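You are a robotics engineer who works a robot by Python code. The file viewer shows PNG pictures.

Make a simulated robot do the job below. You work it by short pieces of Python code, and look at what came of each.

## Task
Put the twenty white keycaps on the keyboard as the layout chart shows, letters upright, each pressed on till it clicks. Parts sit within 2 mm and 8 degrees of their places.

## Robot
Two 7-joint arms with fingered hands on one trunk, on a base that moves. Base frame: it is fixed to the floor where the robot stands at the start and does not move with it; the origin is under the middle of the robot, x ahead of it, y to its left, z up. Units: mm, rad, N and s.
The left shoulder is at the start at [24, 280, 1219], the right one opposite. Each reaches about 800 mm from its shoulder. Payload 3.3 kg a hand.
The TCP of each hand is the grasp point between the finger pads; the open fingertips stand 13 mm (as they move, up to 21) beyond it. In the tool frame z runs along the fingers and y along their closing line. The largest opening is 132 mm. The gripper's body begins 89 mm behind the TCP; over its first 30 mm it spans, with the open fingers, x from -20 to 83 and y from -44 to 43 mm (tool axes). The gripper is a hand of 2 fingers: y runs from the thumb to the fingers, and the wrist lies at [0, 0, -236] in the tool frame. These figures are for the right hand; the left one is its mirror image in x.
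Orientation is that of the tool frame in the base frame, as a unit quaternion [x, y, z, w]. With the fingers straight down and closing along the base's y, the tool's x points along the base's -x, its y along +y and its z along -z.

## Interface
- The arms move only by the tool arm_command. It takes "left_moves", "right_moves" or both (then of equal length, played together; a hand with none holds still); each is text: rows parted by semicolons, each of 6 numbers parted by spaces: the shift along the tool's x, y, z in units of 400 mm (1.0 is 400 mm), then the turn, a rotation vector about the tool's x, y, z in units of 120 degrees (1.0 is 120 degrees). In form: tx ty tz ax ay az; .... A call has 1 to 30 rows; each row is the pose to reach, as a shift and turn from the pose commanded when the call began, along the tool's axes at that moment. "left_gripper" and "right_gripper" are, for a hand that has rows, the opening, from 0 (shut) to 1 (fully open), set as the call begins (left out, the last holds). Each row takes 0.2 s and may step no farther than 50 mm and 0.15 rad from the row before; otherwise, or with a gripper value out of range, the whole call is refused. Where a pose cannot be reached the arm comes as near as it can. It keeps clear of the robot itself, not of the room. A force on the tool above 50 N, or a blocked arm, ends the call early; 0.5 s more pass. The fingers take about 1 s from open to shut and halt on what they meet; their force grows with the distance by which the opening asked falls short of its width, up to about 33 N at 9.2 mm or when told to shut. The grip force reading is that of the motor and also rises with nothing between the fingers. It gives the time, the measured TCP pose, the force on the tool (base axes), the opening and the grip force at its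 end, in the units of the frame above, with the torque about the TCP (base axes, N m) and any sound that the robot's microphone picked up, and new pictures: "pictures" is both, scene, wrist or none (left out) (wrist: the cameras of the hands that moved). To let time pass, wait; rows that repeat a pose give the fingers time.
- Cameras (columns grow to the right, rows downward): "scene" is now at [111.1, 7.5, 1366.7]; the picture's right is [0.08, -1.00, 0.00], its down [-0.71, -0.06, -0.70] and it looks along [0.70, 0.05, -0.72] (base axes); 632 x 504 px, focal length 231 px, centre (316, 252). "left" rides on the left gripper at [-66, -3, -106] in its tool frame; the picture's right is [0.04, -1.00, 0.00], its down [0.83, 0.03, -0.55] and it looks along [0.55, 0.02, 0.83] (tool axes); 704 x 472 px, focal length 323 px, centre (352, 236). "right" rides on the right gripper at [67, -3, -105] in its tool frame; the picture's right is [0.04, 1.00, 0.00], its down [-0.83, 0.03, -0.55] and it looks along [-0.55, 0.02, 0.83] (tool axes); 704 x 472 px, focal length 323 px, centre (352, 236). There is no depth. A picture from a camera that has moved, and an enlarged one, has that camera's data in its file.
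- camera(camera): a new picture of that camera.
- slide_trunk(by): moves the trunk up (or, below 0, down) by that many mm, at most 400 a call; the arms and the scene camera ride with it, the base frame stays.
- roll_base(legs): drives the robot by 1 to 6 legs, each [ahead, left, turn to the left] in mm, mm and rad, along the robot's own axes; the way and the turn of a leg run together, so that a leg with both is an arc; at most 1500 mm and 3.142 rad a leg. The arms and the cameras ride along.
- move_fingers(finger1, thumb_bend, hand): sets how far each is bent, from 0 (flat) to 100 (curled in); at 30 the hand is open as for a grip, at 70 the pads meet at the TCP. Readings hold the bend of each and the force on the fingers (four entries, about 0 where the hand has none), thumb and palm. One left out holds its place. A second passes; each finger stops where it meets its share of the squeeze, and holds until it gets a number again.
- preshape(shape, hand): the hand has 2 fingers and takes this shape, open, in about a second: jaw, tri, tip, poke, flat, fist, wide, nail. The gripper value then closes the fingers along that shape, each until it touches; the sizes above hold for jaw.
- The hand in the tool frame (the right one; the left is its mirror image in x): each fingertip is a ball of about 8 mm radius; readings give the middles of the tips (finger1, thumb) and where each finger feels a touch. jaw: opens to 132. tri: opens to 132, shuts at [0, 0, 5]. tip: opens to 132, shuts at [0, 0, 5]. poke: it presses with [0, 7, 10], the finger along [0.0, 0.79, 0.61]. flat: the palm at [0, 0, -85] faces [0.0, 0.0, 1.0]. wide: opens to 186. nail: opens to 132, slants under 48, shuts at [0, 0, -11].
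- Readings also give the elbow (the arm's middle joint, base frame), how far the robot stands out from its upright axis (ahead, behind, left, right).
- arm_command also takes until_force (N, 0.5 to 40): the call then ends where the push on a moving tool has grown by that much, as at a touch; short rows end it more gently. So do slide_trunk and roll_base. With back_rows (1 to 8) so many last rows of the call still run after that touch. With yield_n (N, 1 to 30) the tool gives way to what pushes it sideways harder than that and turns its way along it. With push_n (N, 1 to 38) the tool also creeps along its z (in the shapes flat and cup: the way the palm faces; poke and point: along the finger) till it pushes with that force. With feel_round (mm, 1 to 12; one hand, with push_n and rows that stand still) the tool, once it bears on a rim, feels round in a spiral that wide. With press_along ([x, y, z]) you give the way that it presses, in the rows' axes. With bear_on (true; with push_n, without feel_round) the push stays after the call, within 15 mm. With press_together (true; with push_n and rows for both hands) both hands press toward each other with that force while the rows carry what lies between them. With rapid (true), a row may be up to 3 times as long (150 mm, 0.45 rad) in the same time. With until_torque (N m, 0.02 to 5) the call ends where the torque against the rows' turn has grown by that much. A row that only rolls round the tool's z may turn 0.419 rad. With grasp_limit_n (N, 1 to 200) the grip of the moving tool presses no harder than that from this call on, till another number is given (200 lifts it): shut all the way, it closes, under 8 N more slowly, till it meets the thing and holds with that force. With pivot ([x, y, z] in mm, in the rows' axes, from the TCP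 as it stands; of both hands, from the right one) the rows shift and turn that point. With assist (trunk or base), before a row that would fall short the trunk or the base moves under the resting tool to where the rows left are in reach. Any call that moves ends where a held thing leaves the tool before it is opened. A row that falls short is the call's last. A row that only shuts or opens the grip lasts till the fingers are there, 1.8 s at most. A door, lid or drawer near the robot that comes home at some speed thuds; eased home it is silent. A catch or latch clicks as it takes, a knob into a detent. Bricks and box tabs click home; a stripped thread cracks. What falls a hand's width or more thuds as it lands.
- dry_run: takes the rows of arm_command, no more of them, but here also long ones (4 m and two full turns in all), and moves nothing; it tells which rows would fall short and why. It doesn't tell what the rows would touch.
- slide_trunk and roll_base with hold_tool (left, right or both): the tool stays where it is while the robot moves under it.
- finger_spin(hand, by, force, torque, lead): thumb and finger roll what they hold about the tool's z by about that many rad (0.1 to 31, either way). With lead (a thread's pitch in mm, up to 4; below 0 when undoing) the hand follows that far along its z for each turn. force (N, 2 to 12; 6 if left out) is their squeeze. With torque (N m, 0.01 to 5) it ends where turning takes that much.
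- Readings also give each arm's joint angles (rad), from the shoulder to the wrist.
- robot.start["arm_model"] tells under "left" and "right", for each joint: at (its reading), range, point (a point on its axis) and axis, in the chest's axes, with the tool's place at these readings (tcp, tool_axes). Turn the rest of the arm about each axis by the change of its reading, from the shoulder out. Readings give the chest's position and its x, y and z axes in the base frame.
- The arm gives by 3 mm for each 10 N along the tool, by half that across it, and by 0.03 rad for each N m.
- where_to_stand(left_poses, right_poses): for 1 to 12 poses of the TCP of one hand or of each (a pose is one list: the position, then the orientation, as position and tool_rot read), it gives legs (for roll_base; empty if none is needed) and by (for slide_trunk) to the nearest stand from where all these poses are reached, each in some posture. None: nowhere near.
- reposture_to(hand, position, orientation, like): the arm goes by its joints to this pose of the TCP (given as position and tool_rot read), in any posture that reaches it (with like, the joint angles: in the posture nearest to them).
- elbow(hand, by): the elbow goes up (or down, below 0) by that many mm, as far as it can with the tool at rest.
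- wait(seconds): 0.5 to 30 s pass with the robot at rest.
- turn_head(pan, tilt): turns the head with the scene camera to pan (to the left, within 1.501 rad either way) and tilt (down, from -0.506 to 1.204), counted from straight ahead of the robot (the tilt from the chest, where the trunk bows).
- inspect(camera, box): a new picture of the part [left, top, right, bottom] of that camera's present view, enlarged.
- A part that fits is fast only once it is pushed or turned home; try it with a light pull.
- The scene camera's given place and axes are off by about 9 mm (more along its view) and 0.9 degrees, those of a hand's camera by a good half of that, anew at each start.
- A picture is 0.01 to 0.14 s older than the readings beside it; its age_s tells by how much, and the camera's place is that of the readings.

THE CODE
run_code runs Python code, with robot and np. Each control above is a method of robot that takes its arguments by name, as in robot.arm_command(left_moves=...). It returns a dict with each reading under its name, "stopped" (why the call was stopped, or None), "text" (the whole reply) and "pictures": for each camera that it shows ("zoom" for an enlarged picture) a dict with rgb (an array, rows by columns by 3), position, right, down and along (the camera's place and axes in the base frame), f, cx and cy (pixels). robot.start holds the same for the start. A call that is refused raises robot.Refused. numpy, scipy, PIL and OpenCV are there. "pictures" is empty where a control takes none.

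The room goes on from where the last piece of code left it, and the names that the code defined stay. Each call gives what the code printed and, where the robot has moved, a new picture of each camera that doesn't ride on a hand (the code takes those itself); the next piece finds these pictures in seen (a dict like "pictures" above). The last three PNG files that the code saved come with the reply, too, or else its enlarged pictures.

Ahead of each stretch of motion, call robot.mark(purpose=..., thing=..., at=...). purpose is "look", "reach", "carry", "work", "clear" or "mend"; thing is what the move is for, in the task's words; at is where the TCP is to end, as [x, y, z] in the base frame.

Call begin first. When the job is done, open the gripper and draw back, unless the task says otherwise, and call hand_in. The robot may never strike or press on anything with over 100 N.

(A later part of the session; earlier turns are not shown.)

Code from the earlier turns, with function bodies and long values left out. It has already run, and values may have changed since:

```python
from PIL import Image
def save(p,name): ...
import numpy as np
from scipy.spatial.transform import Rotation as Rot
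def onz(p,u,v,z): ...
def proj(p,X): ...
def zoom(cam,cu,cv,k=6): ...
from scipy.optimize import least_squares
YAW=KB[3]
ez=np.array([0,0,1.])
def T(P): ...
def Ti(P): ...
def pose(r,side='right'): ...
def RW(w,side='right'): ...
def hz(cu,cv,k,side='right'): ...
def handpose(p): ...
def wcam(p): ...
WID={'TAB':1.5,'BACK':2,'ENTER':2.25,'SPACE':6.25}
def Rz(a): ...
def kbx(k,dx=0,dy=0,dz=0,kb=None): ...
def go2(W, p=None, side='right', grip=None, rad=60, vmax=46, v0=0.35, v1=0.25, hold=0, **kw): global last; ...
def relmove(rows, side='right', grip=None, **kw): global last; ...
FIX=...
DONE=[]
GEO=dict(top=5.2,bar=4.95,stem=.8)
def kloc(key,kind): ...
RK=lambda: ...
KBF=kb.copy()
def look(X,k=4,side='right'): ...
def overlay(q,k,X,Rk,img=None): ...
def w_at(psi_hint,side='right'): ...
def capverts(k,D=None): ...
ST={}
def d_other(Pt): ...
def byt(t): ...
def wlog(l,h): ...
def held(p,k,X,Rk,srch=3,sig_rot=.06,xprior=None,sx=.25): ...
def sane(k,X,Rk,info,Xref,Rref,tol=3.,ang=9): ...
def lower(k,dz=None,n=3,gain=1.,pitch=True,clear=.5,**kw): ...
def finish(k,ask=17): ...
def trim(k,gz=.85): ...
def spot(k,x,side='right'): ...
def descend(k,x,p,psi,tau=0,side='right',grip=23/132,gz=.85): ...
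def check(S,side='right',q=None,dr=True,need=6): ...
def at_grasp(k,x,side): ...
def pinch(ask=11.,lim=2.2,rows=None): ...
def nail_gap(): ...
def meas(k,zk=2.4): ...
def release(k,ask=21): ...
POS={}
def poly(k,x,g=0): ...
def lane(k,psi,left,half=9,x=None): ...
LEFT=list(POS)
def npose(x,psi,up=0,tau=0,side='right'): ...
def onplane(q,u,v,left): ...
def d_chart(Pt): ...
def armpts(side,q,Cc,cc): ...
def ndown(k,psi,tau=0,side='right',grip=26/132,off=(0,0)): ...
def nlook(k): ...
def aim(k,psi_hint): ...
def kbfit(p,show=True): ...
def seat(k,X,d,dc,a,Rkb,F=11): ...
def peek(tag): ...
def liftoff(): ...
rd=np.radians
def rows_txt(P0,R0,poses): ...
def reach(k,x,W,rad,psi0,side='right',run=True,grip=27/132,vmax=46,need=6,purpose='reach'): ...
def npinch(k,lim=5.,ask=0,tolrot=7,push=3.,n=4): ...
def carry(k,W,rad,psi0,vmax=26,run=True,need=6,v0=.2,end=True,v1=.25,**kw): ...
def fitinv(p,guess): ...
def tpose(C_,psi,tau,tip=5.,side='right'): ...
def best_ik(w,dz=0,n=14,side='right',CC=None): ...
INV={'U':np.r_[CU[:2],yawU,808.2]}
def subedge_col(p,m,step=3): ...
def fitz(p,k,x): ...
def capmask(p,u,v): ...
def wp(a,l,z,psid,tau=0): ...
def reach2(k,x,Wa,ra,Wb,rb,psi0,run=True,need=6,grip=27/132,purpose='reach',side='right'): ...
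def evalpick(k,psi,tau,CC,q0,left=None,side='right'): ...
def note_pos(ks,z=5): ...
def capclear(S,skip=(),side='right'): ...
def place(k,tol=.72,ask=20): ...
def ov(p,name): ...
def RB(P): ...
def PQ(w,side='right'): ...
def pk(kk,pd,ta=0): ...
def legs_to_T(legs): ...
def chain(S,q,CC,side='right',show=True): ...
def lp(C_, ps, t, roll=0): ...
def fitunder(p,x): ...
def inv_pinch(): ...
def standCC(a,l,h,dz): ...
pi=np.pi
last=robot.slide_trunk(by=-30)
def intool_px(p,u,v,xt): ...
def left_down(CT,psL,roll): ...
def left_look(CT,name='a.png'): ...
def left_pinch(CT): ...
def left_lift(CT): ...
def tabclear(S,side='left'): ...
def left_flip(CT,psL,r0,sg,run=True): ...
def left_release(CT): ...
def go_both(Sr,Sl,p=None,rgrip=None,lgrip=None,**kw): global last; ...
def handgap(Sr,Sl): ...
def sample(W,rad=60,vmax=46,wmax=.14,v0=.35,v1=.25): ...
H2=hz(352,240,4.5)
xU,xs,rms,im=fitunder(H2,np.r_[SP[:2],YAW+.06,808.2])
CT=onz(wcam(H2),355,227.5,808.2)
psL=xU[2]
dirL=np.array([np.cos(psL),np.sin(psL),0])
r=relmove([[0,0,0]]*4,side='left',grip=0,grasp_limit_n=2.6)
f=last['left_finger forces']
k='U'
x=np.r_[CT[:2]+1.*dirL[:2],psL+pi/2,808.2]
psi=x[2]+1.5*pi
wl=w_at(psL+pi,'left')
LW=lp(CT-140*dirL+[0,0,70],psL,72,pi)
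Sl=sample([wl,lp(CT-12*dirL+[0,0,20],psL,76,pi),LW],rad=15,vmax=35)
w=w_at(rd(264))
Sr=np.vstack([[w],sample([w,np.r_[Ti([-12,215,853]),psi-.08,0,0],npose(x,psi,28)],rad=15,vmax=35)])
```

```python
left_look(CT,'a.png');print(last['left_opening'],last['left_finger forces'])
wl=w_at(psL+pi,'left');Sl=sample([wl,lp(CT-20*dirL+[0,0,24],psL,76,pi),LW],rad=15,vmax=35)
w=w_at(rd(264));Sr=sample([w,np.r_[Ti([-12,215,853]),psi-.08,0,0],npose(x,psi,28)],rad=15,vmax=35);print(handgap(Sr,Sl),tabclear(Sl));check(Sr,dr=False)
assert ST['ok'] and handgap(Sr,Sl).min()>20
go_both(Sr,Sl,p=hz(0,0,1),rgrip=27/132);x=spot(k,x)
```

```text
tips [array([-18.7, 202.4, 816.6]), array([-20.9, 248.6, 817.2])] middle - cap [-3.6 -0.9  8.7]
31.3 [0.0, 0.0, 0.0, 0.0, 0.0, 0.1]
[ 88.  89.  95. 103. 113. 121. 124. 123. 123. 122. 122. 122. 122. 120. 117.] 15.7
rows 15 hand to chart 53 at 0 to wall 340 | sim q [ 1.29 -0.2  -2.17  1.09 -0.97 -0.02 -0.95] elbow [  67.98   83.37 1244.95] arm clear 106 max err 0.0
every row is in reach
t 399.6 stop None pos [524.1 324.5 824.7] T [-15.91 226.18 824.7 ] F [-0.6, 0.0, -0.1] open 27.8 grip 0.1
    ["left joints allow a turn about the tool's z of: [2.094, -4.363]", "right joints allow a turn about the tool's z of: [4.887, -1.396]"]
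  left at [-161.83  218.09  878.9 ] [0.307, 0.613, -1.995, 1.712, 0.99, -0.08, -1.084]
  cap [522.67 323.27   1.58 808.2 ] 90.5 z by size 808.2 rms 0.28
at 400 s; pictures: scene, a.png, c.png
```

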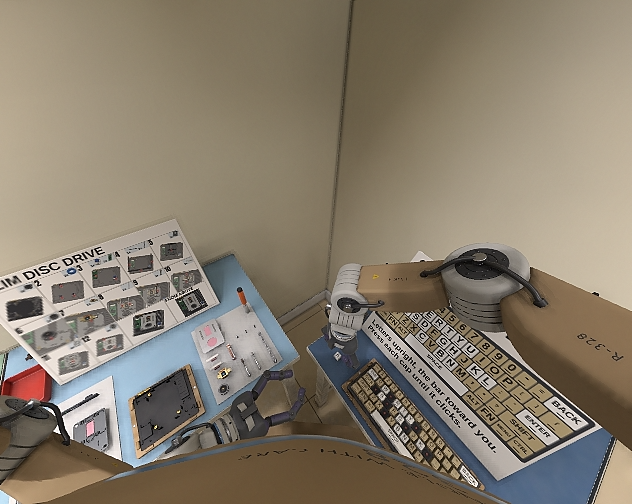

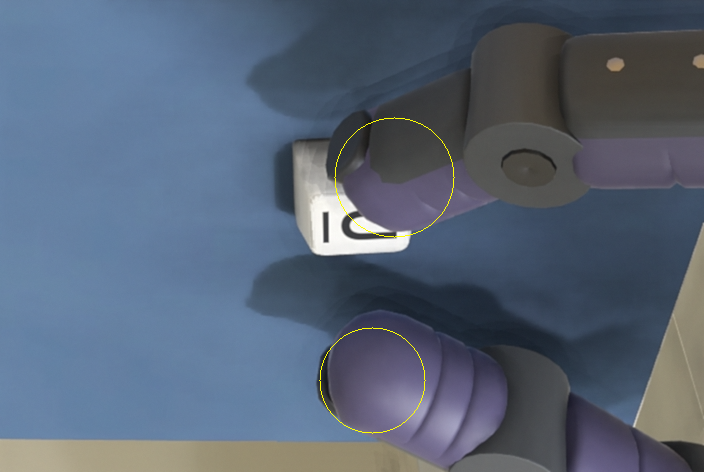

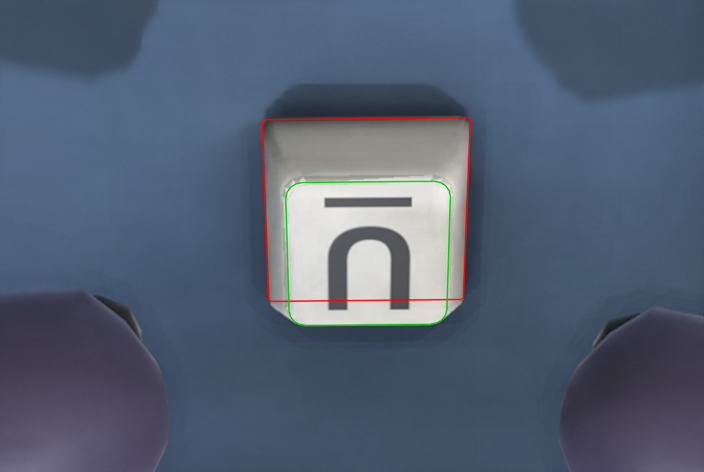

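```python
X=ndown(k,psi,0,grip=25/132)
npinch(k,lim=3.2,push=2.5);liftoff();psi=ST['psi']
wt=aim(k,rd(174));w=w_at(psi);print(T(wt[:3]),np.degrees(wt[3:]))
Wc=[np.r_[Ti([-15,220,822]),w[3]-.3,0,0],wp(-8,185,843,318),np.r_[wt[:2],845,wt[3]+.04,wt[4:]],wt]
carry(k,Wc,[15,20,8],psi,vmax=14,v0=.29,v1=.3)
```

```text
t 401.0 stop None pos [524.9 321.6 798.1] T [-14.83 223.37 798.1 ] F [-0.7, -0.7, -0.8] open 24.6 grip 0.0
    ["right joints allow a turn about the tool's z of: [5.236, -1.222]"]
    n 5 err [ 2.23 -1.67  0.8 ] [ 0.1  -0.12  0.23] q [ 1.18 -0.19 -2.11  0.99 -0.98 -0.09 -1.12] elbow [  61.31   75.29 1217.6 ]
  cap in tool [ -0.7   -0.84 -10.78] yaw 89.7 rms 0.3 z by size 808.4 tips [[-0.1, 19.3, -11.2], [0.5, -21.7, -12.6]] [0.0, 0.1, 0.0, 0.1, 0.1, 0.0]
t 401.7 stop None pos [524.8 322.2 797.2] T [-14.99 223.96 797.2 ] F [-0.6, -1.3, 1.5] open 24.7 grip 0.1
    ["right joints allow a turn about the tool's z of: [5.236, -1.222]"]
  set down [1.3, 0.0, 0.0, 0.1, 0.5, 0.1]
  cap in tool [ -1.35  -0.35 -10.8 ] yaw 89.9 rms 0.43 z by size 808.2 tips [[-0.1, 19.3, -11.2], [0.5, -21.7, -12.6]] [1.3, 0.0, 0.0, 0.1, 0.5, 0.1]
t 403.0 stop None pos [525.2 322.2 796.8] T [-14.59 224.   796.8 ] F [-0.4, -0.2, 3.3] open 13.5 grip 3.4
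    ["right joints allow a turn about the tool's z of: [5.061, -1.222]"]
  tips [[-0.2, 14.2, -11.2], [-0.7, -15.3, -11.9]] [[-0.2, 8.6, -6.7], [-0.3, -11.3, -6.0]] [3.2, 0.1, 0.0, 0.0, 3.5, 0.0]
  in hand [ -2.15  -0.44 -10.87] [ 0.02 -0.58 -0.33] (181, 101, 0.16, [-0.03, 0.59], 1.0)
t 404.7 stop None pos [524.5 324.  799.6] T [-15.47 225.72 799.6 ] F [0.4, 0.6, 1.1] open 12.8 grip 3.3
    ["right joints allow a turn about the tool's z of: [5.236, -1.222]"]
  lifted tips [[-0.2, 13.0, -11.0], [0.5, -16.2, -11.9]] [[-0.3, 6.6, -7.0], [-0.1, -9.2, -7.5]] [2.2, 0.0, 0.1, 0.1, 2.1, 0.0] 
   in hand [ -1.58  -0.52 -10.9 ] d [ 0.57 -0.08 -0.03] [-0.12  1.74  0.06] (181, 103, 0.2, [-0.01, -1.07], 1.0)
[ 20.61  -9.44 838.37] [174.5   -0.17  -1.32]
rows 27 hand to chart 62 at 15 to wall 349 | sim q [ 0.86  0.58 -1.69  2.09 -1.43 -0.79  2.37] elbow [ 188.59 -109.88 1168.51] arm clear 56 max err 0.0
    every row is in reach
    swing [-0.16 64.44 66.38]
t 409.3 stop stopped in row 22 (right hand): the held thing left the tool; the commanded pose is now the measured one pos [534.1 144.2 843.8] T [ 11.9   47.76 843.8 ] F [0.7, 1.2, 0.4] open 0.0 grip 0.0
    ["right joints allow a turn about the tool's z of: [1.396, -4.887]", 'stopped in row 22 (right hand): the held thing left the tool; the commanded pose is now the measured one']
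    n 27 err [-3.   57.78  5.43] [45.27  0.44  0.56] q [ 1.16  0.37 -1.98  1.99 -1.21 -0.59  1.68] elbow [ 185.92  -29.69 1217.  ]
  tips [[-0.4, 7.3, -11.0], [0.2, -9.0, -11.0]] None [0.1, 0.1, 0.1, 0.0, 0.1, 0.1]
Traceback (most recent call last):
  File "code195", line 5, in <module>
    carry(k,Wc,[15,20,8],psi,vmax=14,v0=.29,v1=.3)
    ~~~~~^^^^^^^^^^^^^^^^^^^^^^^^^^^^^^^^^^^^^^^^^
  File "code129", line 6, in carry
    r=go2(W,p=ST['A'],side=side,rad=rad,vmax=vmax,psi0=psi0,v0=v0,v1=v1,**kw);print('  tips',r[side+'_fingertips'],r.get(side+'_touch'),r[side+'_finger forces']);assert not r['stopped']
                                                                                                                                                                         ^^^^^^^^^^^^^^^^
AssertionError
at 409 s; pictures: scene, a.png, b.png
```

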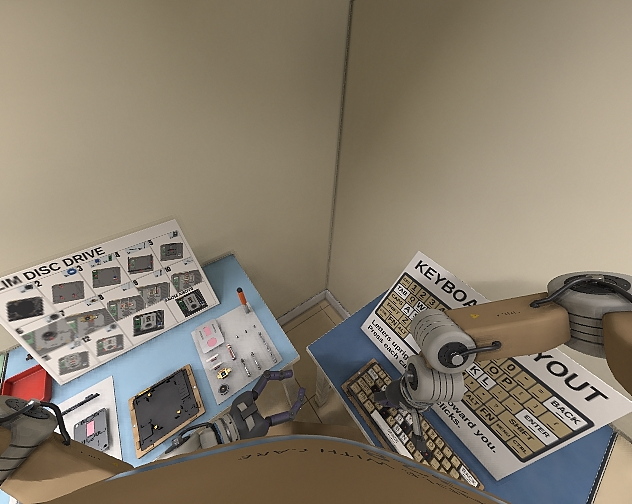

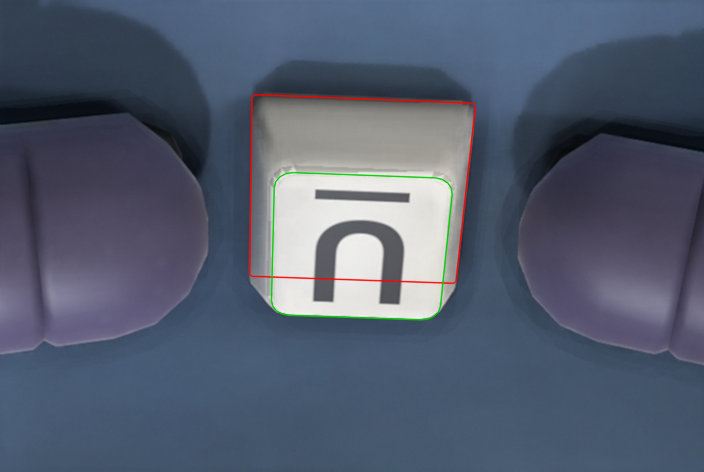

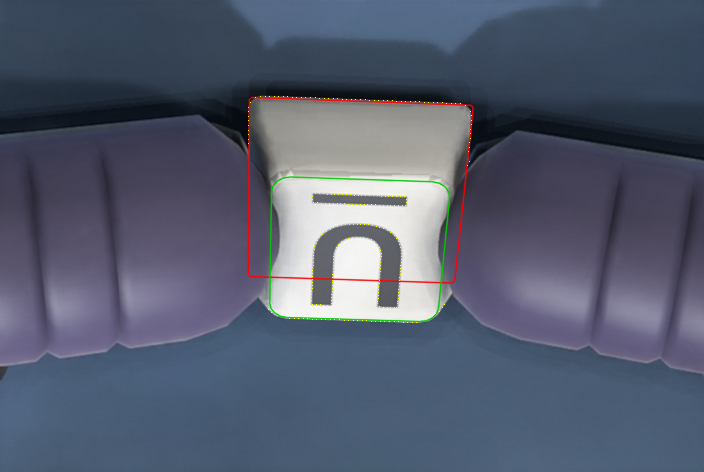

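```python
H1=hz(0,0,1);save(H1,'a.png');save(zoom('scene',385,400,5),'b.png');save(hz(352,300,2),'c.png')
```

```text
at 409 s; pictures: a.png, b.png, c.png
```

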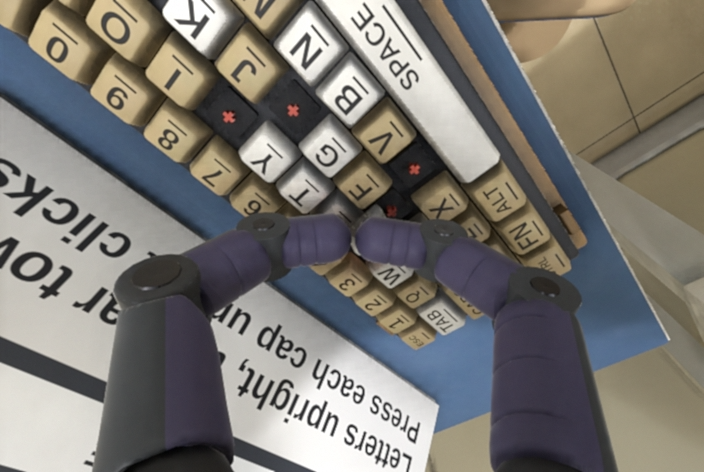

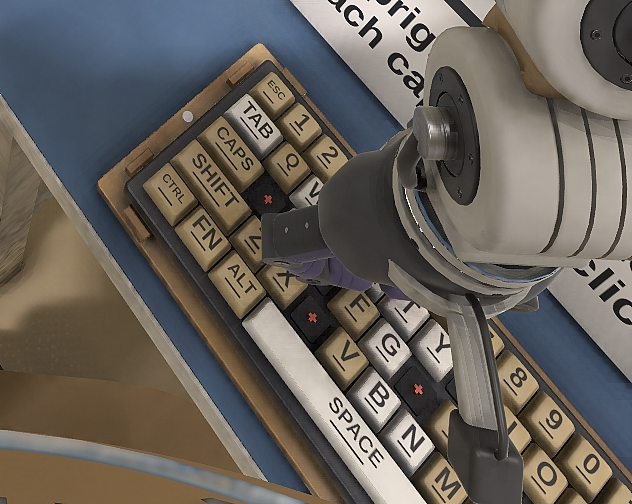

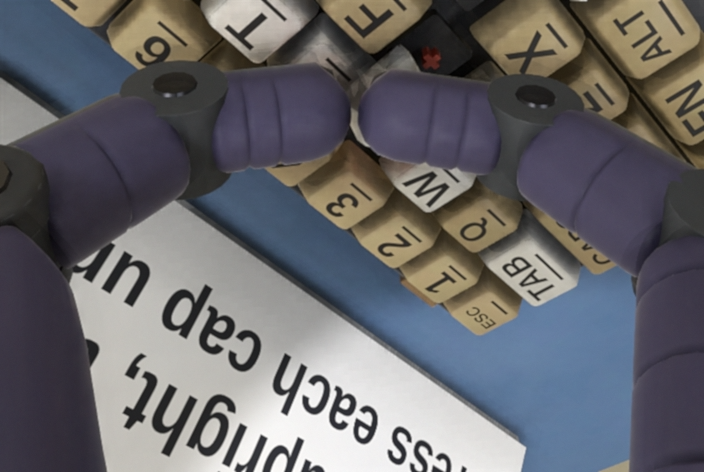

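```python
Z=hz(372,232,6);save(Z,'a.png');q_=wcam(Z)
for z in(826,833,840):print(z,[T(onz(q_,u,v,z)).round().tolist() for u,v in((420,70),(270,290))])
print(T(kbx('E')),T(kbx('D')));save(robot.inspect(camera='left',box=[0,100,352,336])['pictures']['zoom'],'b.png')
```

```text
826 [[3.0, 58.0, 826.0], [24.0, 66.0, 826.0]]
833 [[1.0, 55.0, 833.0], [21.0, 62.0, 833.0]]
840 [[-1.0, 51.0, 840.0], [18.0, 58.0, 840.0]]
[ 21.47  66.25 827.34] [  2.45  61.37 827.34]
at 409 s; pictures: a.png, b.png
```

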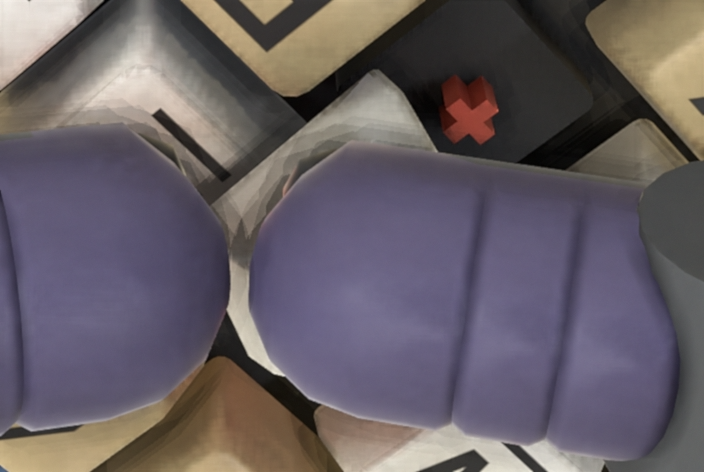

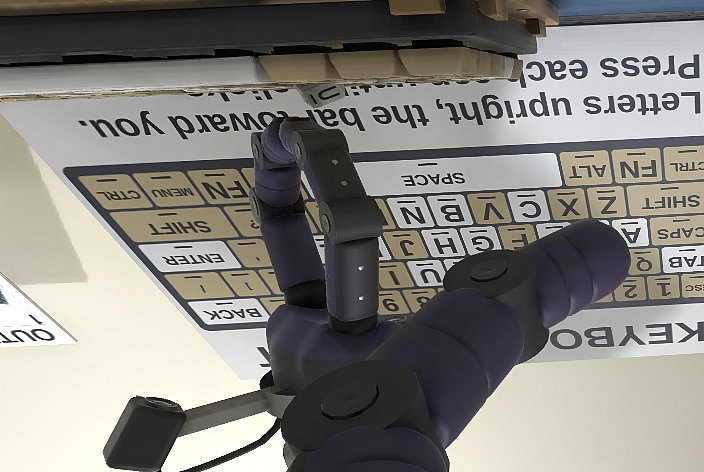

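```python
robot.mark(purpose='mend',thing='keycap U',at=[float(v) for v in Ti([12,58,835])])
n=pose(last,'right')[1].T@ez;r=relmove([n*3,n*7],grip=34/132,grasp_limit_n=15)
Z=look(Ti([13,60,835]),6);save(Z,'a.png');ZL=robot.inspect(camera='left',box=[265,60,382,138])['pictures']['zoom'];save(ZL,'b.png');save(hz(352,236,2),'c.png')
```

```text
t 410.6 stop None pos [534.8 144.8 850.3] T [ 12.53  48.42 850.3 ] F [-0.1, -0.7, 0.1] open 32.6 grip 0.0
    ["right joints allow a turn about the tool's z of: [1.396, -4.887]"]
at 411 s; pictures: scene, a.png, b.png, c.png
```

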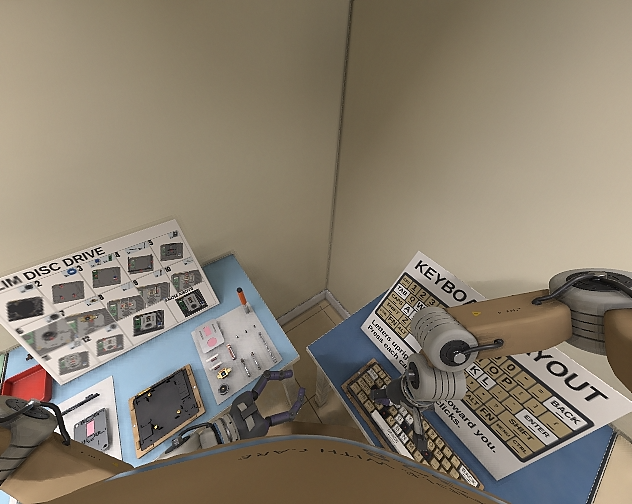

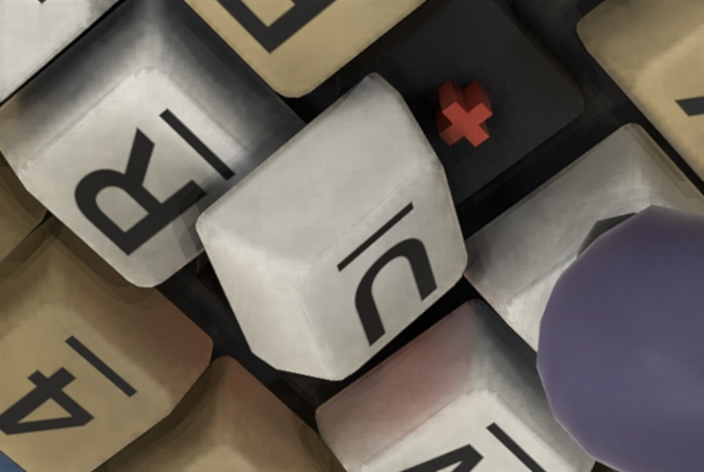

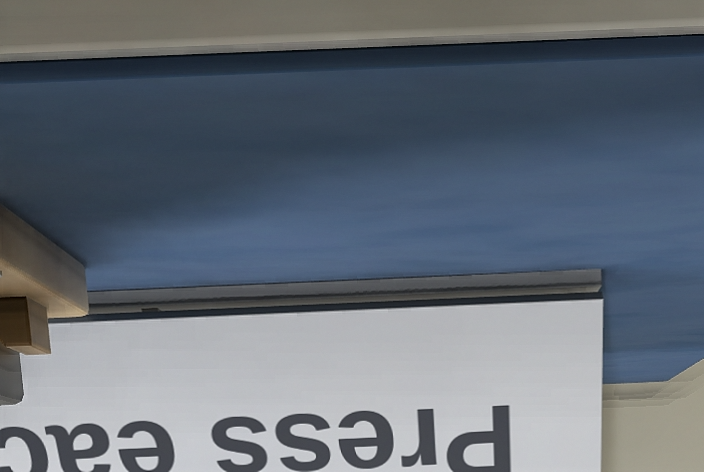

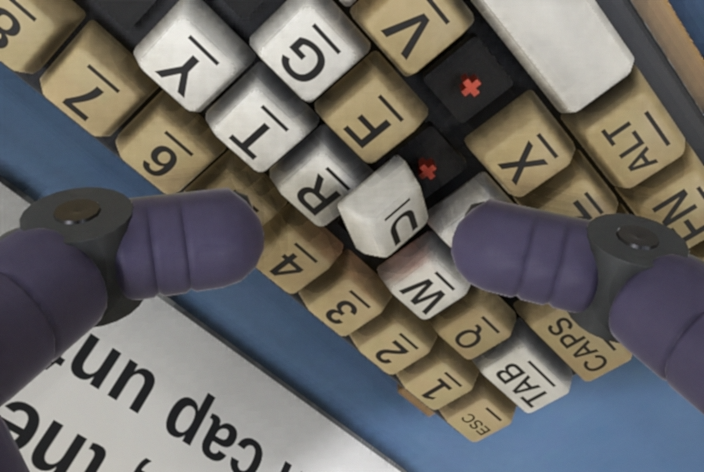

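```python
q_=wcam(Z);L3=np.array([[-8.9,-8.9,-8.2],[8.9,-8.9,-8.2],[8.9,8.9,-8.2],[-3.62,-4.96,0],[3.62,-4.96,0]]);UV=np.array([[375,72],[197,218],[252,352],[412,205],[339,268]]);best=None
for ya in(-60,-95,-130):
  for tl in((.6,0),(-.6,0),(0,.6),(0,-.6)):
    R0=Rot.from_rotvec([*tl,0]).as_matrix()@Rz(rd(ya));s=least_squares(lambda v:(proj(q_,L3@(Rot.from_rotvec(v[3:]).as_matrix()@R0).T+v[:3])-UV).ravel(),np.r_[Ti([14,62,836]),0,0,0])
    if best is None or s.cost<best[0]:best=(s.cost,s.x[:3],Rot.from_rotvec(s.x[3:]).as_matrix()@R0)
c_,Pc,Rc=best;print(c_,T(Pc));Ph,Rh=handpose(Z);X,Rk,info,im=held(Z,'U',Rh.T@(Pc-Ph),Rh.T@Rc,srch=0,sig_rot=.15);Image.fromarray(im).save('a.png')
Xk,Rkb,F=kbfit(hz(352,205,2.4));TM=Rz(-YAW);Pc=Ph+Rh@X;Rc=Rh@Rk;print(info,T(Pc));print('axes in T (columns x,y,n)\n',TM@Rc)
print('rim corners',[T(Pc+Rc@[a,b,-8.2]).round(1).tolist() for a,b in((-9,-9),(9,-9),(9,9),(-9,9))])
print('top corners',[T(Pc+Rc@[a,b,0]).round(1).tolist() for a,b in((-6.9,-6.9),(6.9,-6.9),(6.9,6.9),(-6.9,6.9))])
print({kk:T(kbx(kk)).round(1).tolist() for kk in('E','D','R','W','S')})
```

```text
13.321655912465669 [ 13.08  64.17 835.28]
  kb feats 16 shift [-0.7   0.22  0.49] [ 0.02 -0.05  0.05] res 0.11
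(181, 129, 0.34, [-0.22, -0.4], None) [ 12.04  63.2  837.77]
axes in T (columns x,y,n)
 [[ 0.82  0.41 -0.39]
 [-0.18  0.84  0.51]
 [ 0.54 -0.35  0.77]]
rim corners [[4.1, 53.1, 829.7], [18.9, 49.8, 839.4], [26.4, 65.0, 833.2], [11.6, 68.3, 823.5]]
top corners [[3.5, 58.6, 836.4], [14.9, 56.1, 843.9], [20.6, 67.8, 839.1], [9.2, 70.3, 831.7]]
{'E': [21.5, 66.2, 827.3], 'D': [2.5, 61.4, 827.3], 'R': [21.6, 47.2, 827.3], 'W': [21.4, 85.3, 827.3], 'S': [2.3, 80.4, 827.3]}
at 411 s; pictures: a.png
```

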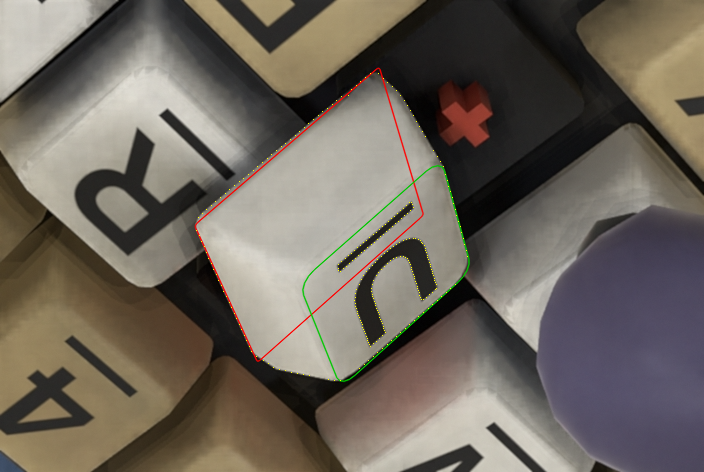

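```python
from scipy.spatial import ConvexHull,cKDTree
def surf(V,step=.35):
    h=ConvexHull(V);out=[]
    for a,b,c in V[h.simplices]:
        n=int(max(np.linalg.norm(b-a),np.linalg.norm(c-a),np.linalg.norm(c-b))/step)+1;u,v=np.meshgrid(np.arange(n+1)/n,np.arange(n+1)/n);m=u+v<=1+1e-9
        out.append(a+u[m][:,None]*(b-a)+v[m][:,None]*(c-a))
    P=np.vstack(out);_,i=np.unique(np.round(P/step*1.5).astype(int),axis=0,return_index=True);return P[i],h.equations
SU,EQ=surf(capverts('U'));SC=surf(capverts('U'),.6)[0]
def keyP(key):return KBF[:3]+RK()@(kloc(key,'c')+[0,0,GEO['top']])
near_keys=[kk for kk in FIX+[d for d in DONE if d not in WID] if np.linalg.norm(keyP(kk)[:2]-Pc[:2])<62]
OB=[keyP(kk)+SC@RK().T for kk in near_keys]+[keyP('SPACE')+surf(capverts('SPACE'),.8)[0]@RK().T]
stem=surf(np.array([[a,b,c] for a in(-2.1,2.1) for b in(-2.1,2.1) for c in(-4,.8)]),.5)[0];OB+=[kbx(kk)+stem@RK().T for kk in('E','D','C','A')];OB=np.vstack(OB);TO=cKDTree(OB)
o=wcam(Z)['position'];vr=(Pc-o)/np.linalg.norm(Pc-o)
for t in np.arange(0,4.1,.5):
    Q=(OB-(Pc+t*vr))@Rc;d=(Q@EQ[:,:3].T+EQ[:,3]).max(1);j=d.argmin();print(t,round(d[j],2),T(OB[j]).round(1),end=' | ')
ZL=robot.inspect(camera='left',box=[104,108,221,186])['pictures']['zoom'];im=np.ascontiguousarray(np.asarray(ZL['rgb']).astype(np.uint8));save(ZL,'b.png');print(T(ZL['position']))
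for kk in near_keys+['SPACE']:overlay(ZL,'SPACE' if kk=='SPACE' else 'U',keyP(kk),RK(),im) if kk=='SPACE' or (not isinstance(kk,str) and kk[1]==4) else None
overlay(ZL,'U',Pc+1.5*vr,Rc,im);Image.fromarray(im).save('a.png')
```

```text
0.0 0.28 [ 19.4  66.7 828.1] | 0.5 0.02 [ 19.4  66.7 828.1] | 1.0 -0.25 [ 19.4  66.7 828.1] | 1.5 -0.55 [ 19.4  67.  828.1] | 2.0 -0.91 [ 19.4  67.  828.1] | 2.5 -1.2 [ 19.4  67.  828.1] | 3.0 -1.47 [ 19.4  67.  828.1] | 3.5 -1.73 [ 19.4  67.  828.1] | 4.0 -2.01 [ 19.4  67.4 828.1] | [-282.69  213.69  847.2 ]
at 411 s; pictures: b.png, a.png
```

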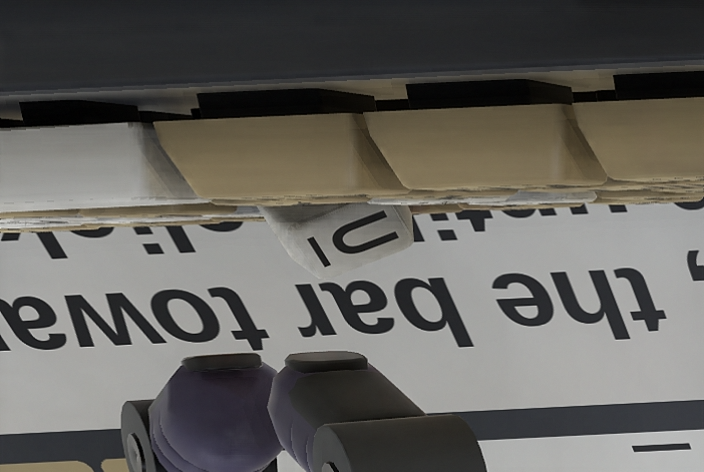

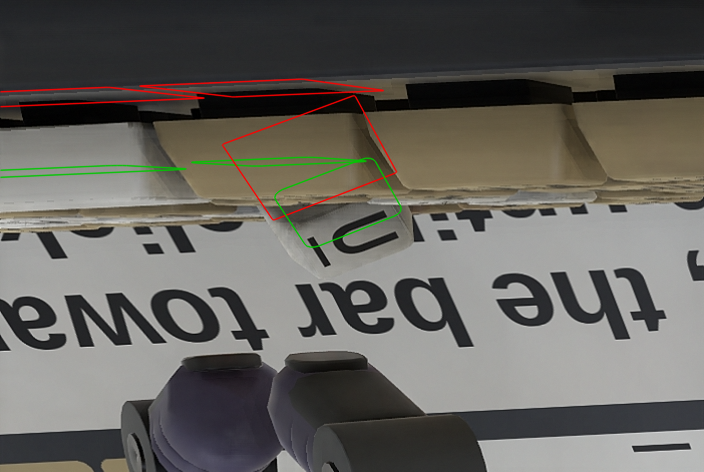

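```python
PU=Pc+.7*vr;SW=PU+SU@Rc.T;TU=cKDTree(SW);rng=np.random.default_rng(0);RBALL=7.6
D=rng.normal(size=(60000,3));D/=np.linalg.norm(D,axis=1)[:,None];Cn=PU+Rc@[0,0,-4]+D*30
d,j=TU.query(Cn)
for _ in range(3):
    v=Cn-SW[j];v/=np.linalg.norm(v,axis=1)[:,None];Cn=SW[j]+v*RBALL+rng.normal(size=Cn.shape)*(2.5 if _<2 else 0);d,j=TU.query(Cn)
v=Cn-SW[j];v/=np.linalg.norm(v,axis=1)[:,None];Cn=SW[j]+v*RBALL;ins=((((Cn-PU)@Rc)@EQ[:,:3].T+EQ[:,3]).max(1)<3)
do=TO.query(Cn)[0];ok=(do>8.0)&(Cn[:,2]>832)&~ins;Cn,Pn,Nn,do=Cn[ok],SW[j][ok],v[ok],do[ok];_,i=np.unique(np.round(Cn/.7).astype(int),axis=0,return_index=True);Cn,Pn,Nn,do=Cn[i],Pn[i],Nn[i],do[i];print(len(Cn))
res=[]
for a in range(len(Cn)):
    L=Pn[a]-Pn;Ln=np.linalg.norm(L,axis=1)+1e-9;L=L/Ln[:,None];a1=np.degrees(np.arccos(np.clip(L@Nn[a],-1,1)));a2=np.degrees(np.arccos(np.clip(-(L*Nn).sum(1),-1,1)));ax=Cn[a]-Cn;tilt=np.degrees(np.arcsin(ax[:,2]/(np.linalg.norm(ax,axis=1)+1e-9)))
    sc=np.maximum(a1,a2)+np.where((Ln>5)&(tilt>=0)&(tilt<42),0,99);b=sc.argmin()
    if sc[b]<35:res.append((sc[b],a,b,a1[b],a2[b],tilt[b]))
res.sort();seen=[]
for s_,a,b,a1,a2,tl in res:
    if any(np.linalg.norm(Cn[a]-p_)<3 and np.linalg.norm(Cn[b]-q2)<3 for p_,q2 in seen):continue
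    seen.append((Cn[a],Cn[b]));print(round(s_,1),'tilt',round(tl),'hi',T(Cn[a]).round(1),'at',((Pn[a]-PU)@Rc).round(1),'gap',do[a].round(1),'| lo',T(Cn[b]).round(1),'at',((Pn[b]-PU)@Rc).round(1),'gap',do[b].round(1))
    if len(seen)>14:break
```

```text
2810
18.0 tilt 9 hi [ 26.5  49.3 841.3] at [ 9.1 -7.4 -8.2] gap 8.0 | lo [ -2.1  64.2 836. ] at [-6.9 -4.8 -0.1] gap 8.0
20.1 tilt 9 hi [ 24.6  45.6 841.3] at [ 9.1 -8.8 -8.2] gap 8.0 | lo [ -2.1  64.2 836. ] at [-6.9 -4.8 -0.1] gap 8.0
20.2 tilt 10 hi [ 27.   50.9 841.3] at [ 9.1 -6.  -8.2] gap 8.0 | lo [ -3.4  60.2 835.5] at [-7.1 -6.1 -0.5] gap 8.0
22.6 tilt 19 hi [ 24.5  56.  845.2] at [ 8.3 -3.9 -3.7] gap 12.1 | lo [ -3.4  60.2 835.5] at [-7.1 -6.1 -0.5] gap 8.0
23.1 tilt 4 hi [  7.9  49.2 842.4] at [ 1.9 -8.1 -2.6] gap 9.1 | lo [ 24.   74.2 840.3] at [ 6.1  6.9 -0.3] gap 8.1
23.5 tilt 2 hi [ 17.2  43.3 841.5] at [ 8.8 -9.1 -8.2] gap 8.2 | lo [ 21.5  75.1 840.7] at [ 6.   6.8 -0. ] gap 8.0
23.6 tilt 4 hi [ 27.6  71.9 839.4] at [ 7.4  7.4 -2.4] gap 8.5 | lo [ -3.2  57.8 836.9] at [-6.7 -6.7 -0.5] gap 9.3
23.6 tilt 5 hi [  7.8  48.9 841.7] at [ 1.5 -8.2 -3.3] gap 8.4 | lo [ 27.5  72.3 839. ] at [ 7.4  7.4 -2.4] gap 8.4
24.0 tilt 1 hi [ 20.2  43.1 841.5] at [ 9.  -9.  -8.2] gap 8.2 | lo [ 21.5  75.1 840.7] at [ 6.   6.8 -0. ] gap 8.0
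24.1 tilt 18 hi [ 25.3  59.  844.7] at [ 8.1 -1.  -2.8] gap 12.5 | lo [ -3.5  59.5 835.2] at [-7.3 -6.2 -1.1] gap 8.0
25.2 tilt 4 hi [ 10.4  47.  841.4] at [ 3.7 -8.6 -5.6] gap 8.2 | lo [ 26.2  73.2 839.4] at [ 7.1  7.4 -2.1] gap 8.0
25.5 tilt 11 hi [ 28.1  69.4 841.4] at [ 7.9  6.6 -2.4] gap 9.8 | lo [ -3.5  58.7 835.1] at [-7.4 -6.3 -1.3] gap 8.0
26.1 tilt 9 hi [ 22.2  43.7 841.3] at [ 9.  -9.  -8.2] gap 8.0 | lo [ -1.2  65.8 836.1] at [-6.9 -3.3 -0. ] gap 8.1
26.6 tilt 18 hi [ 24.2  52.6 845.1] at [ 8.6 -6.9 -5.3] gap 11.8 | lo [ -3.4  60.2 835.5] at [-7.1 -6.1 -0.5] gap 8.0
26.7 tilt 5 hi [ 12.2  47.2 843.5] at [ 6.4 -8.5 -4.7] gap 10.5 | lo [ 21.5  75.1 840.7] at [ 6.   6.8 -0. ] gap 8.0
at 411 s; pictures: none, as the robot has not moved
```

```python
LINK={'nail':[(0,0,0,8.3),(7,1.5,0,8.5),(14,4,0,9),(21,6,0,9.5),(27,8,0,10.5),(-4.5,-7.3,3.5,1.1),(-4.5,-7.3,-3.5,1.1)],'jaw':[(0,0,0,8.),(3,7,0,8.7),(6,14,0,9.5),(1.7,-8,4,1.2),(1.7,-8,-4,1.2)]}
def contact(c,u):
    s=np.full(len(c),24.)
    for _ in range(14):d,j=TU.query(c+s[:,None]*u);s=np.maximum(s-(d-RBALL),-3)
    B=c+s[:,None]*u;d,j=TU.query(B);return B,SW[j],(B-SW[j])/d[:,None],np.abs(d-RBALL)<.15
def evalp(c,u,shape):
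    up=ez-u*(u@ez)[:,None];up/=np.linalg.norm(up,axis=1)[:,None];sx=np.cross(u,up);B1,P1,N1,o1=contact(c,u);B2,P2,N2,o2=contact(c,-u);L=P1-P2;L/=np.linalg.norm(L,axis=1)[:,None]+1e-9
    ang=np.degrees(np.arccos(np.clip(np.minimum((L*N1).sum(1),-(L*N2).sum(1)),-1,1)));ang[~(o1&o2)]=70;g=np.full(len(c),9.)
    for B,sg in((B1,1),(B2,-1)):
        for ex in(0,2):
            for o_,h_,x_,r_ in LINK[shape]:g=np.minimum(g,TO.query(B+sg*u*(o_+ex)+up*h_+sx*x_,distance_upper_bound=15)[0]-r_)
    return ang,g,B1,B2,P1,P2
OUT={}
for shape in('nail','jaw'):
    N=5000;ph=rng.uniform(0,2*pi,N);be=rd(rng.uniform(0,20,N));u=np.c_[np.cos(ph)*np.cos(be),np.sin(ph)*np.cos(be),np.sin(be)];c=Ti([15,60,840.5])+rng.uniform(-1,1,(N,3))*[6,6,2.5]
    for it in range(4):
        ang,g,*_=evalp(c,u,shape);sc=ang+12*np.maximum(0,-g);i=np.argsort(sc)[:120]
        if it==3:break
        c=np.repeat(c[i],20,0)+rng.normal(size=(2400,3))*[.8,.8,.35];u=np.repeat(u[i],20,0)+rng.normal(size=(2400,3))*.05;u/=np.linalg.norm(u,axis=1)[:,None]
    c,u=c[i],u[i];A=[]
    for s_ in(-1.1,1.1):
        sx=np.cross(u,ez);sx/=np.linalg.norm(sx,axis=1)[:,None];A.append(evalp(c+s_*sx+[0,0,.3],u,shape)[0])
    ang,g,B1,B2,P1,P2=evalp(c,u,shape);sc=np.maximum(*A)+12*np.maximum(0,-g);seen=[];OUT[shape]=[]
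    for j in np.argsort(sc):
        if any(abs(u[j]@v_)>.985 for v_ in seen):continue
        seen.append(u[j]);OUT[shape].append((B1[j],B2[j]));print(shape,'ang',ang[j].round(),'worst',round(max(A[0][j],A[1][j])),'gap',g[j].round(1),'dir',round(np.degrees(np.arctan2(u[j,1],u[j,0])-YAW)),'tilt',round(np.degrees(np.arcsin(u[j,2]))),T(B1[j]).round(1),T(B2[j]).round(1),((P1[j]-PU)@Rc).round(1),((P2[j]-PU)@Rc).round(1))
        if len(seen)>4:break
```

```text
nail ang 27.0 worst 29 gap -0.0 dir -125 tilt 2 [  7.3  49.4 842. ] [ 24.3  73.7 841. ] [ 1.2 -8.1 -2.8] [ 6.5  6.7 -0.3]
jaw ang 26.0 worst 28 gap 0.0 dir 2 tilt 17 [ 26.   58.4 843.9] [ -3.5  57.4 835.1] [ 8.4 -1.  -4. ] [-7.4 -7.2 -2.1]
jaw ang 27.0 worst 29 gap 0.2 dir 21 tilt 9 [ 28.1  69.4 841.3] [ -3.4  57.6 835.9] [ 8.   6.7 -2.7] [-7.1 -7.1 -1.6]
at 411 s; pictures: none, as the robot has not moved
```

```python
CAND={}
for dd in(40,50,60,70,80,90):
    N=1500;ph=rd(dd)+YAW+np.zeros(N);be=rd(rng.uniform(-7,7,N));u=np.c_[np.cos(ph)*np.cos(be),np.sin(ph)*np.cos(be),np.sin(be)];sx=np.array([np.sin(ph[0]),-np.cos(ph[0]),0]);c=Ti([16,61,841.2])+rng.uniform(-5,5,(N,1))*sx+rng.uniform(-1.5,1.5,(N,1))*ez
    ang,g,B1,B2,P1,P2=evalp(c,u,'nail');A=[evalp(c+s_*sx,u,'nail')[0] for s_ in(-1,1)];sc=np.maximum(*A)+20*np.maximum(0,-g-.6);j=sc.argmin();CAND[dd]=(B1[j],B2[j])
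    print(dd,'ang',ang[j].round(),'worst',round(max(A[0][j],A[1][j])),'gap',g[j].round(1),'tilt',round(np.degrees(be[j]),1),T(B1[j]).round(1),T(B2[j]).round(1),((P1[j]-PU)@Rc).round(1),((P2[j]-PU)@Rc).round(1))
```

```text
40 ang 37.0 worst 37 gap -0.5 tilt -6.3 [ 26.9  71.6 840.8] [  5.   53.2 844. ] [ 7.3  7.2 -2.1] [-0.5 -7.3 -0.6]
50 ang 28.0 worst 29 gap -0.5 tilt -2.4 [ 26.3  72.8 840. ] [  6.6  49.4 841.3] [ 7.1  7.4 -2.1] [ 0.1 -8.2 -3.1]
60 ang 26.0 worst 26 gap -0.6 tilt -3.4 [ 23.9  74.1 840.7] [  9.1  48.5 842.4] [ 6.   6.8 -0. ] [ 2.9 -8.3 -3.6]
70 ang 29.0 worst 30 gap -0.5 tilt -3.0 [ 22.   74.9 841. ] [ 11.8  46.9 842.6] [ 6.   6.8 -0. ] [ 5.5 -8.6 -5.4]
80 ang 26.0 worst 30 gap -0.6 tilt -0.5 [ 21.8  75.  840.9] [ 16.2  43.5 841.1] [ 6.   6.8 -0. ] [ 8.8 -9.1 -8.2]
90 ang 28.0 worst 29 gap -0.5 tilt -0.4 [ 20.3  75.2 841. ] [ 20.3  43.1 841.2] [5.6 6.9 0. ] [ 9.  -9.  -8.2]
at 411 s; pictures: none, as the robot has not moved
```

```python
def ballpose(B1,B2,psi_hint,up=0):
    u=(B1-B2)/np.linalg.norm(B1-B2);ps=np.arctan2(u[1],u[0])+pi/2;ps+=pi*np.round((psi_hint-ps)/pi);ax=np.cross(np.r_[u[:2],0]/np.linalg.norm(u[:2]),ez)*np.arcsin(u[2])
    w_=np.r_[(B1+B2)/2+[0,0,up],ps,ax[:2]];w_[:3]-=RW(w_)@[0,-.9,-11.4];return w_
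B1,B2=CAND[60];wg=ballpose(B1,B2,rd(147),12);wg[3]+=rd(2);print(T(wg[:3]),np.degrees(wg[3:]),RW(wg)[:,1],(B1-B2)/np.linalg.norm(B1-B2))
w=w_at(rd(220));check(sample([w,np.r_[wg[:2],w[2],wg[3]+.15,wg[4:]],wg],rad=3,vmax=25));assert ST['ok']
r=go2([np.r_[wg[:2],w[2],wg[3]+.15,wg[4:]],wg],p=hz(0,0,1),rad=3,vmax=25,grip=24/132,psi0=rd(220))
Z2=look(PU,4.5);Ph2,Rh2=handpose(Z2);X2,Rk2,info,im=held(Z2,'U',Rh2.T@(PU-Ph2),Rh2.T@Rc,srch=3,sig_rot=.1);Image.fromarray(im).save('a.png');P2=Ph2+Rh2@X2;Rc2=Rh2@Rk2
Xk2,Rkb2,F=kbfit(hz(352,205,2.4));print(info,T(P2),T(PU),np.degrees(Rot.from_matrix(Rc2@Rc.T).as_rotvec()),r['right_fingertips'])
```

```text
[ 16.62  61.52 842.11] [146.32  -2.75   1.98] [ 0.55  0.83 -0.06] [ 0.58  0.81 -0.06]
rows 12 hand to chart 67 at 11 to wall 357 | sim q [ 1.08  0.39 -1.8   1.84 -1.3  -0.49  2.79] elbow [ 180.28  -39.07 1201.69] arm clear 89 max err 0.0
    every row is in reach
t 413.5 stop None pos [540.2 157.4 843.4] T [ 16.66  61.5  843.4 ] F [-0.7, 0.4, 0.1] open 23.3 grip 0.0
    ["right joints allow a turn about the tool's z of: [0.175, -6.109]"]
    n 12 err [ 0.04 -0.02  1.29] [-0.03  0.37  0.06] q [ 1.11  0.39 -1.84  1.87 -1.27 -0.49  2.83] elbow [ 185.26  -38.19 1205.3 ]
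  kb feats 16 shift [ 0.26  0.58 -0.52] [ 0.03  0.03 -0.06] res 0.07
(181, 152, 0.13, [-0.06, -0.91], 1.0) [ 12.37  63.63 837.13] [ 12.25  63.52 837.18] [ 0.69  0.26 -0.12] [[0.5, 20.0, -11.5], [-0.2, -19.7, -11.0]]
at 413 s; pictures: scene, a.png
```

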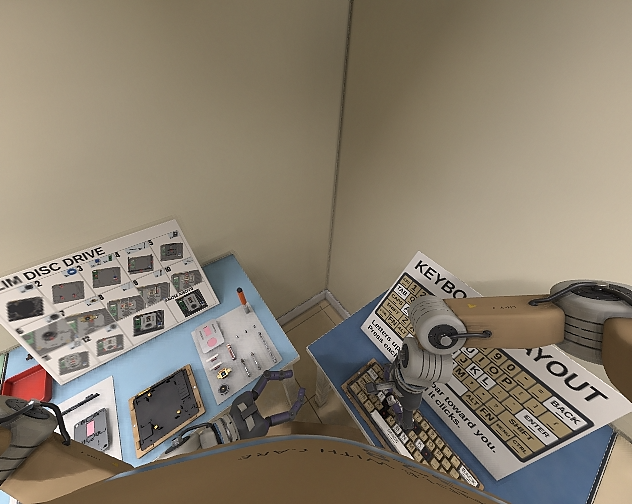

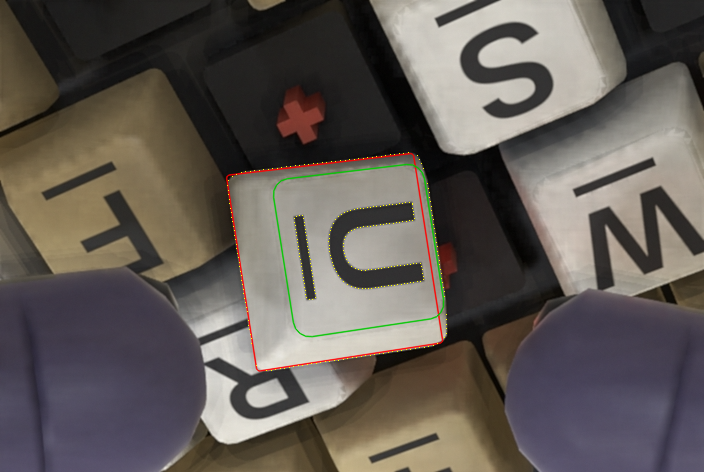

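```python
B1,B2=B1+(P2-PU),B2+(P2-PU);wg=ballpose(B1,B2,rd(147),-1.5);wg[3]+=rd(2)
r=go2([wg],p=Z2,vmax=3,v0=.4,v1=.6,grip=18/132,psi0=rd(147),until_force=2.,grasp_limit_n=15)
def ulook(name='a.png',X0=None):
    Z3=hz(352,240,4.5);Ph,Rh=handpose(Z3);X,Rk,info,im=held(Z3,'U',Rh.T@(P2-Ph) if X0 is None else X0[0],Rh.T@Rc2 if X0 is None else X0[1],srch=3,sig_rot=.15);Image.fromarray(im).save(name);Pn=Ph+Rh@X
    print(info,'in tool',X,'cap at',T(Pn),'turned',np.degrees(Rot.from_matrix(Rh@Rk@Rc2.T).as_rotvec()).round(1),'\n tips',[T(Ph+Rh@np.array(t)).round(1) for t in last['right_fingertips']],last.get('right_touch'),last['right_finger forces']);ST.update(X=X,Rk=Rk,A=Z3);return X,Rk
X,Rk=ulook();print('wanted',T(B1).round(1),T(B2).round(1))
```

```text
t 415.4 stop stopped in row 7 (right hand): the force on the tool changed by as much as was asked; the commanded pose now lies on the row's line, as far along as the tool got pos [540.9 158.1 831.8] T [ 17.29  62.26 831.8 ] F [-0.3, -0.8, 3.3] open 16.8 grip 0.0
    ["right joints allow a turn about the tool's z of: [0.175, -5.934]", "stopped in row 7 (right hand): the force on the tool changed by as much as was asked; the commanded pose now lies on the row's line, as far along as the tool got"]
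    n 7 err [0.61 0.59 3.25] [ 0.08 -0.28 -0.1 ] q [ 1.08  0.37 -1.85  1.81 -1.25 -0.5   2.79] elbow [ 178.79  -30.7  1199.5 ]
(181, 144, 0.14, [-0.02, -0.42], 0.99) in tool [ 3.23 -0.77 -5.49] cap at [ 13.27  63.83 836.89] turned [ 0.9 -0.6  1.8] 
 tips [array([ 24.7,  78.1, 841.4]), array([  8.8,  48.3, 843.1])] [[0.0, 16.4, -4.4], None] [2.8, 0.0, 0.1, 0.0, 0.0, 0.0]
wanted [ 24.   74.2 840.6] [  9.2  48.6 842.4]
at 415 s; pictures: scene, a.png
```

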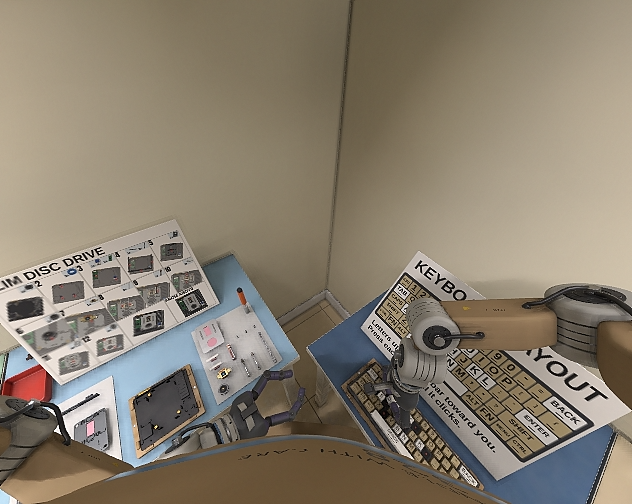

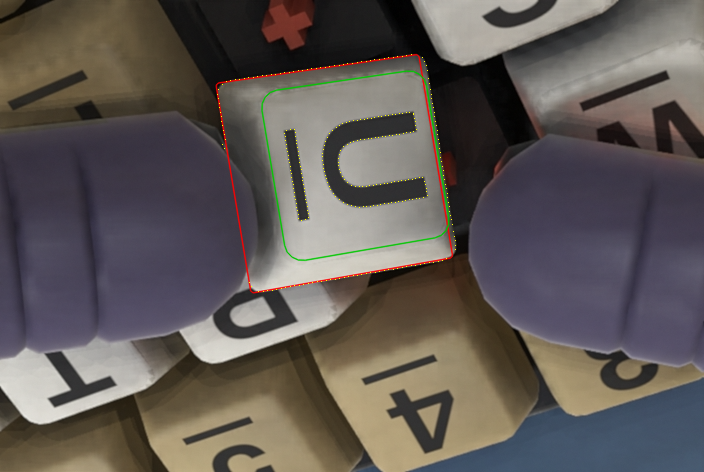

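```python
r=relmove([[0,-1.9,.6]]*2);X,Rk=ulook('b.png')
r=relmove([[0,0,0]]*4,grip=10.3/132,grasp_limit_n=3.);X,Rk=ulook('a.png')
```

```text
t 415.9 stop None pos [539.1 157.8 831.3] T [ 15.52  61.79 831.3 ] F [-1.1, 0.4, 2.5] open 17.0 grip 0.0
    ["right joints allow a turn about the tool's z of: [0.175, -5.934]"]
(181, 150, 0.13, [-0.02, -0.45], 1.0) in tool [ 3.47  0.26 -4.82] cap at [ 13.02  64.24 836.4 ] turned [ 0.8 -0.7  1.8] 
 tips [array([ 24.6,  78.2, 841. ]), array([  8.3,  47.8, 843.3])] [[1.1, 18.1, -2.8], None] [2.4, 0.1, 0.0, 0.1, 0.1, 0.0]
t 417.3 stop None pos [538.7 157.8 830.9] T [ 15.13  61.75 830.9 ] F [0.4, 0.4, -0.4] open 14.4 grip 2.4
    ["right joints allow a turn about the tool's z of: [0.175, -5.934]"]
(181, 127, 0.12, [0.02, -0.5], 0.97) in tool [ 3.93  0.15 -5.96] cap at [ 11.71  64.08 837.04] turned [ 6.1 -3.3 -0.2] 
 tips [array([ 22. ,  74.9, 842.6]), array([  8.4,  48.9, 844.4])] [[-3.0, 8.0, -8.3], [-1.8, -9.2, -3.9]] [1.6, 0.1, 0.0, 0.0, 1.5, 0.1]
at 417 s; pictures: scene, b.png, a.png
```

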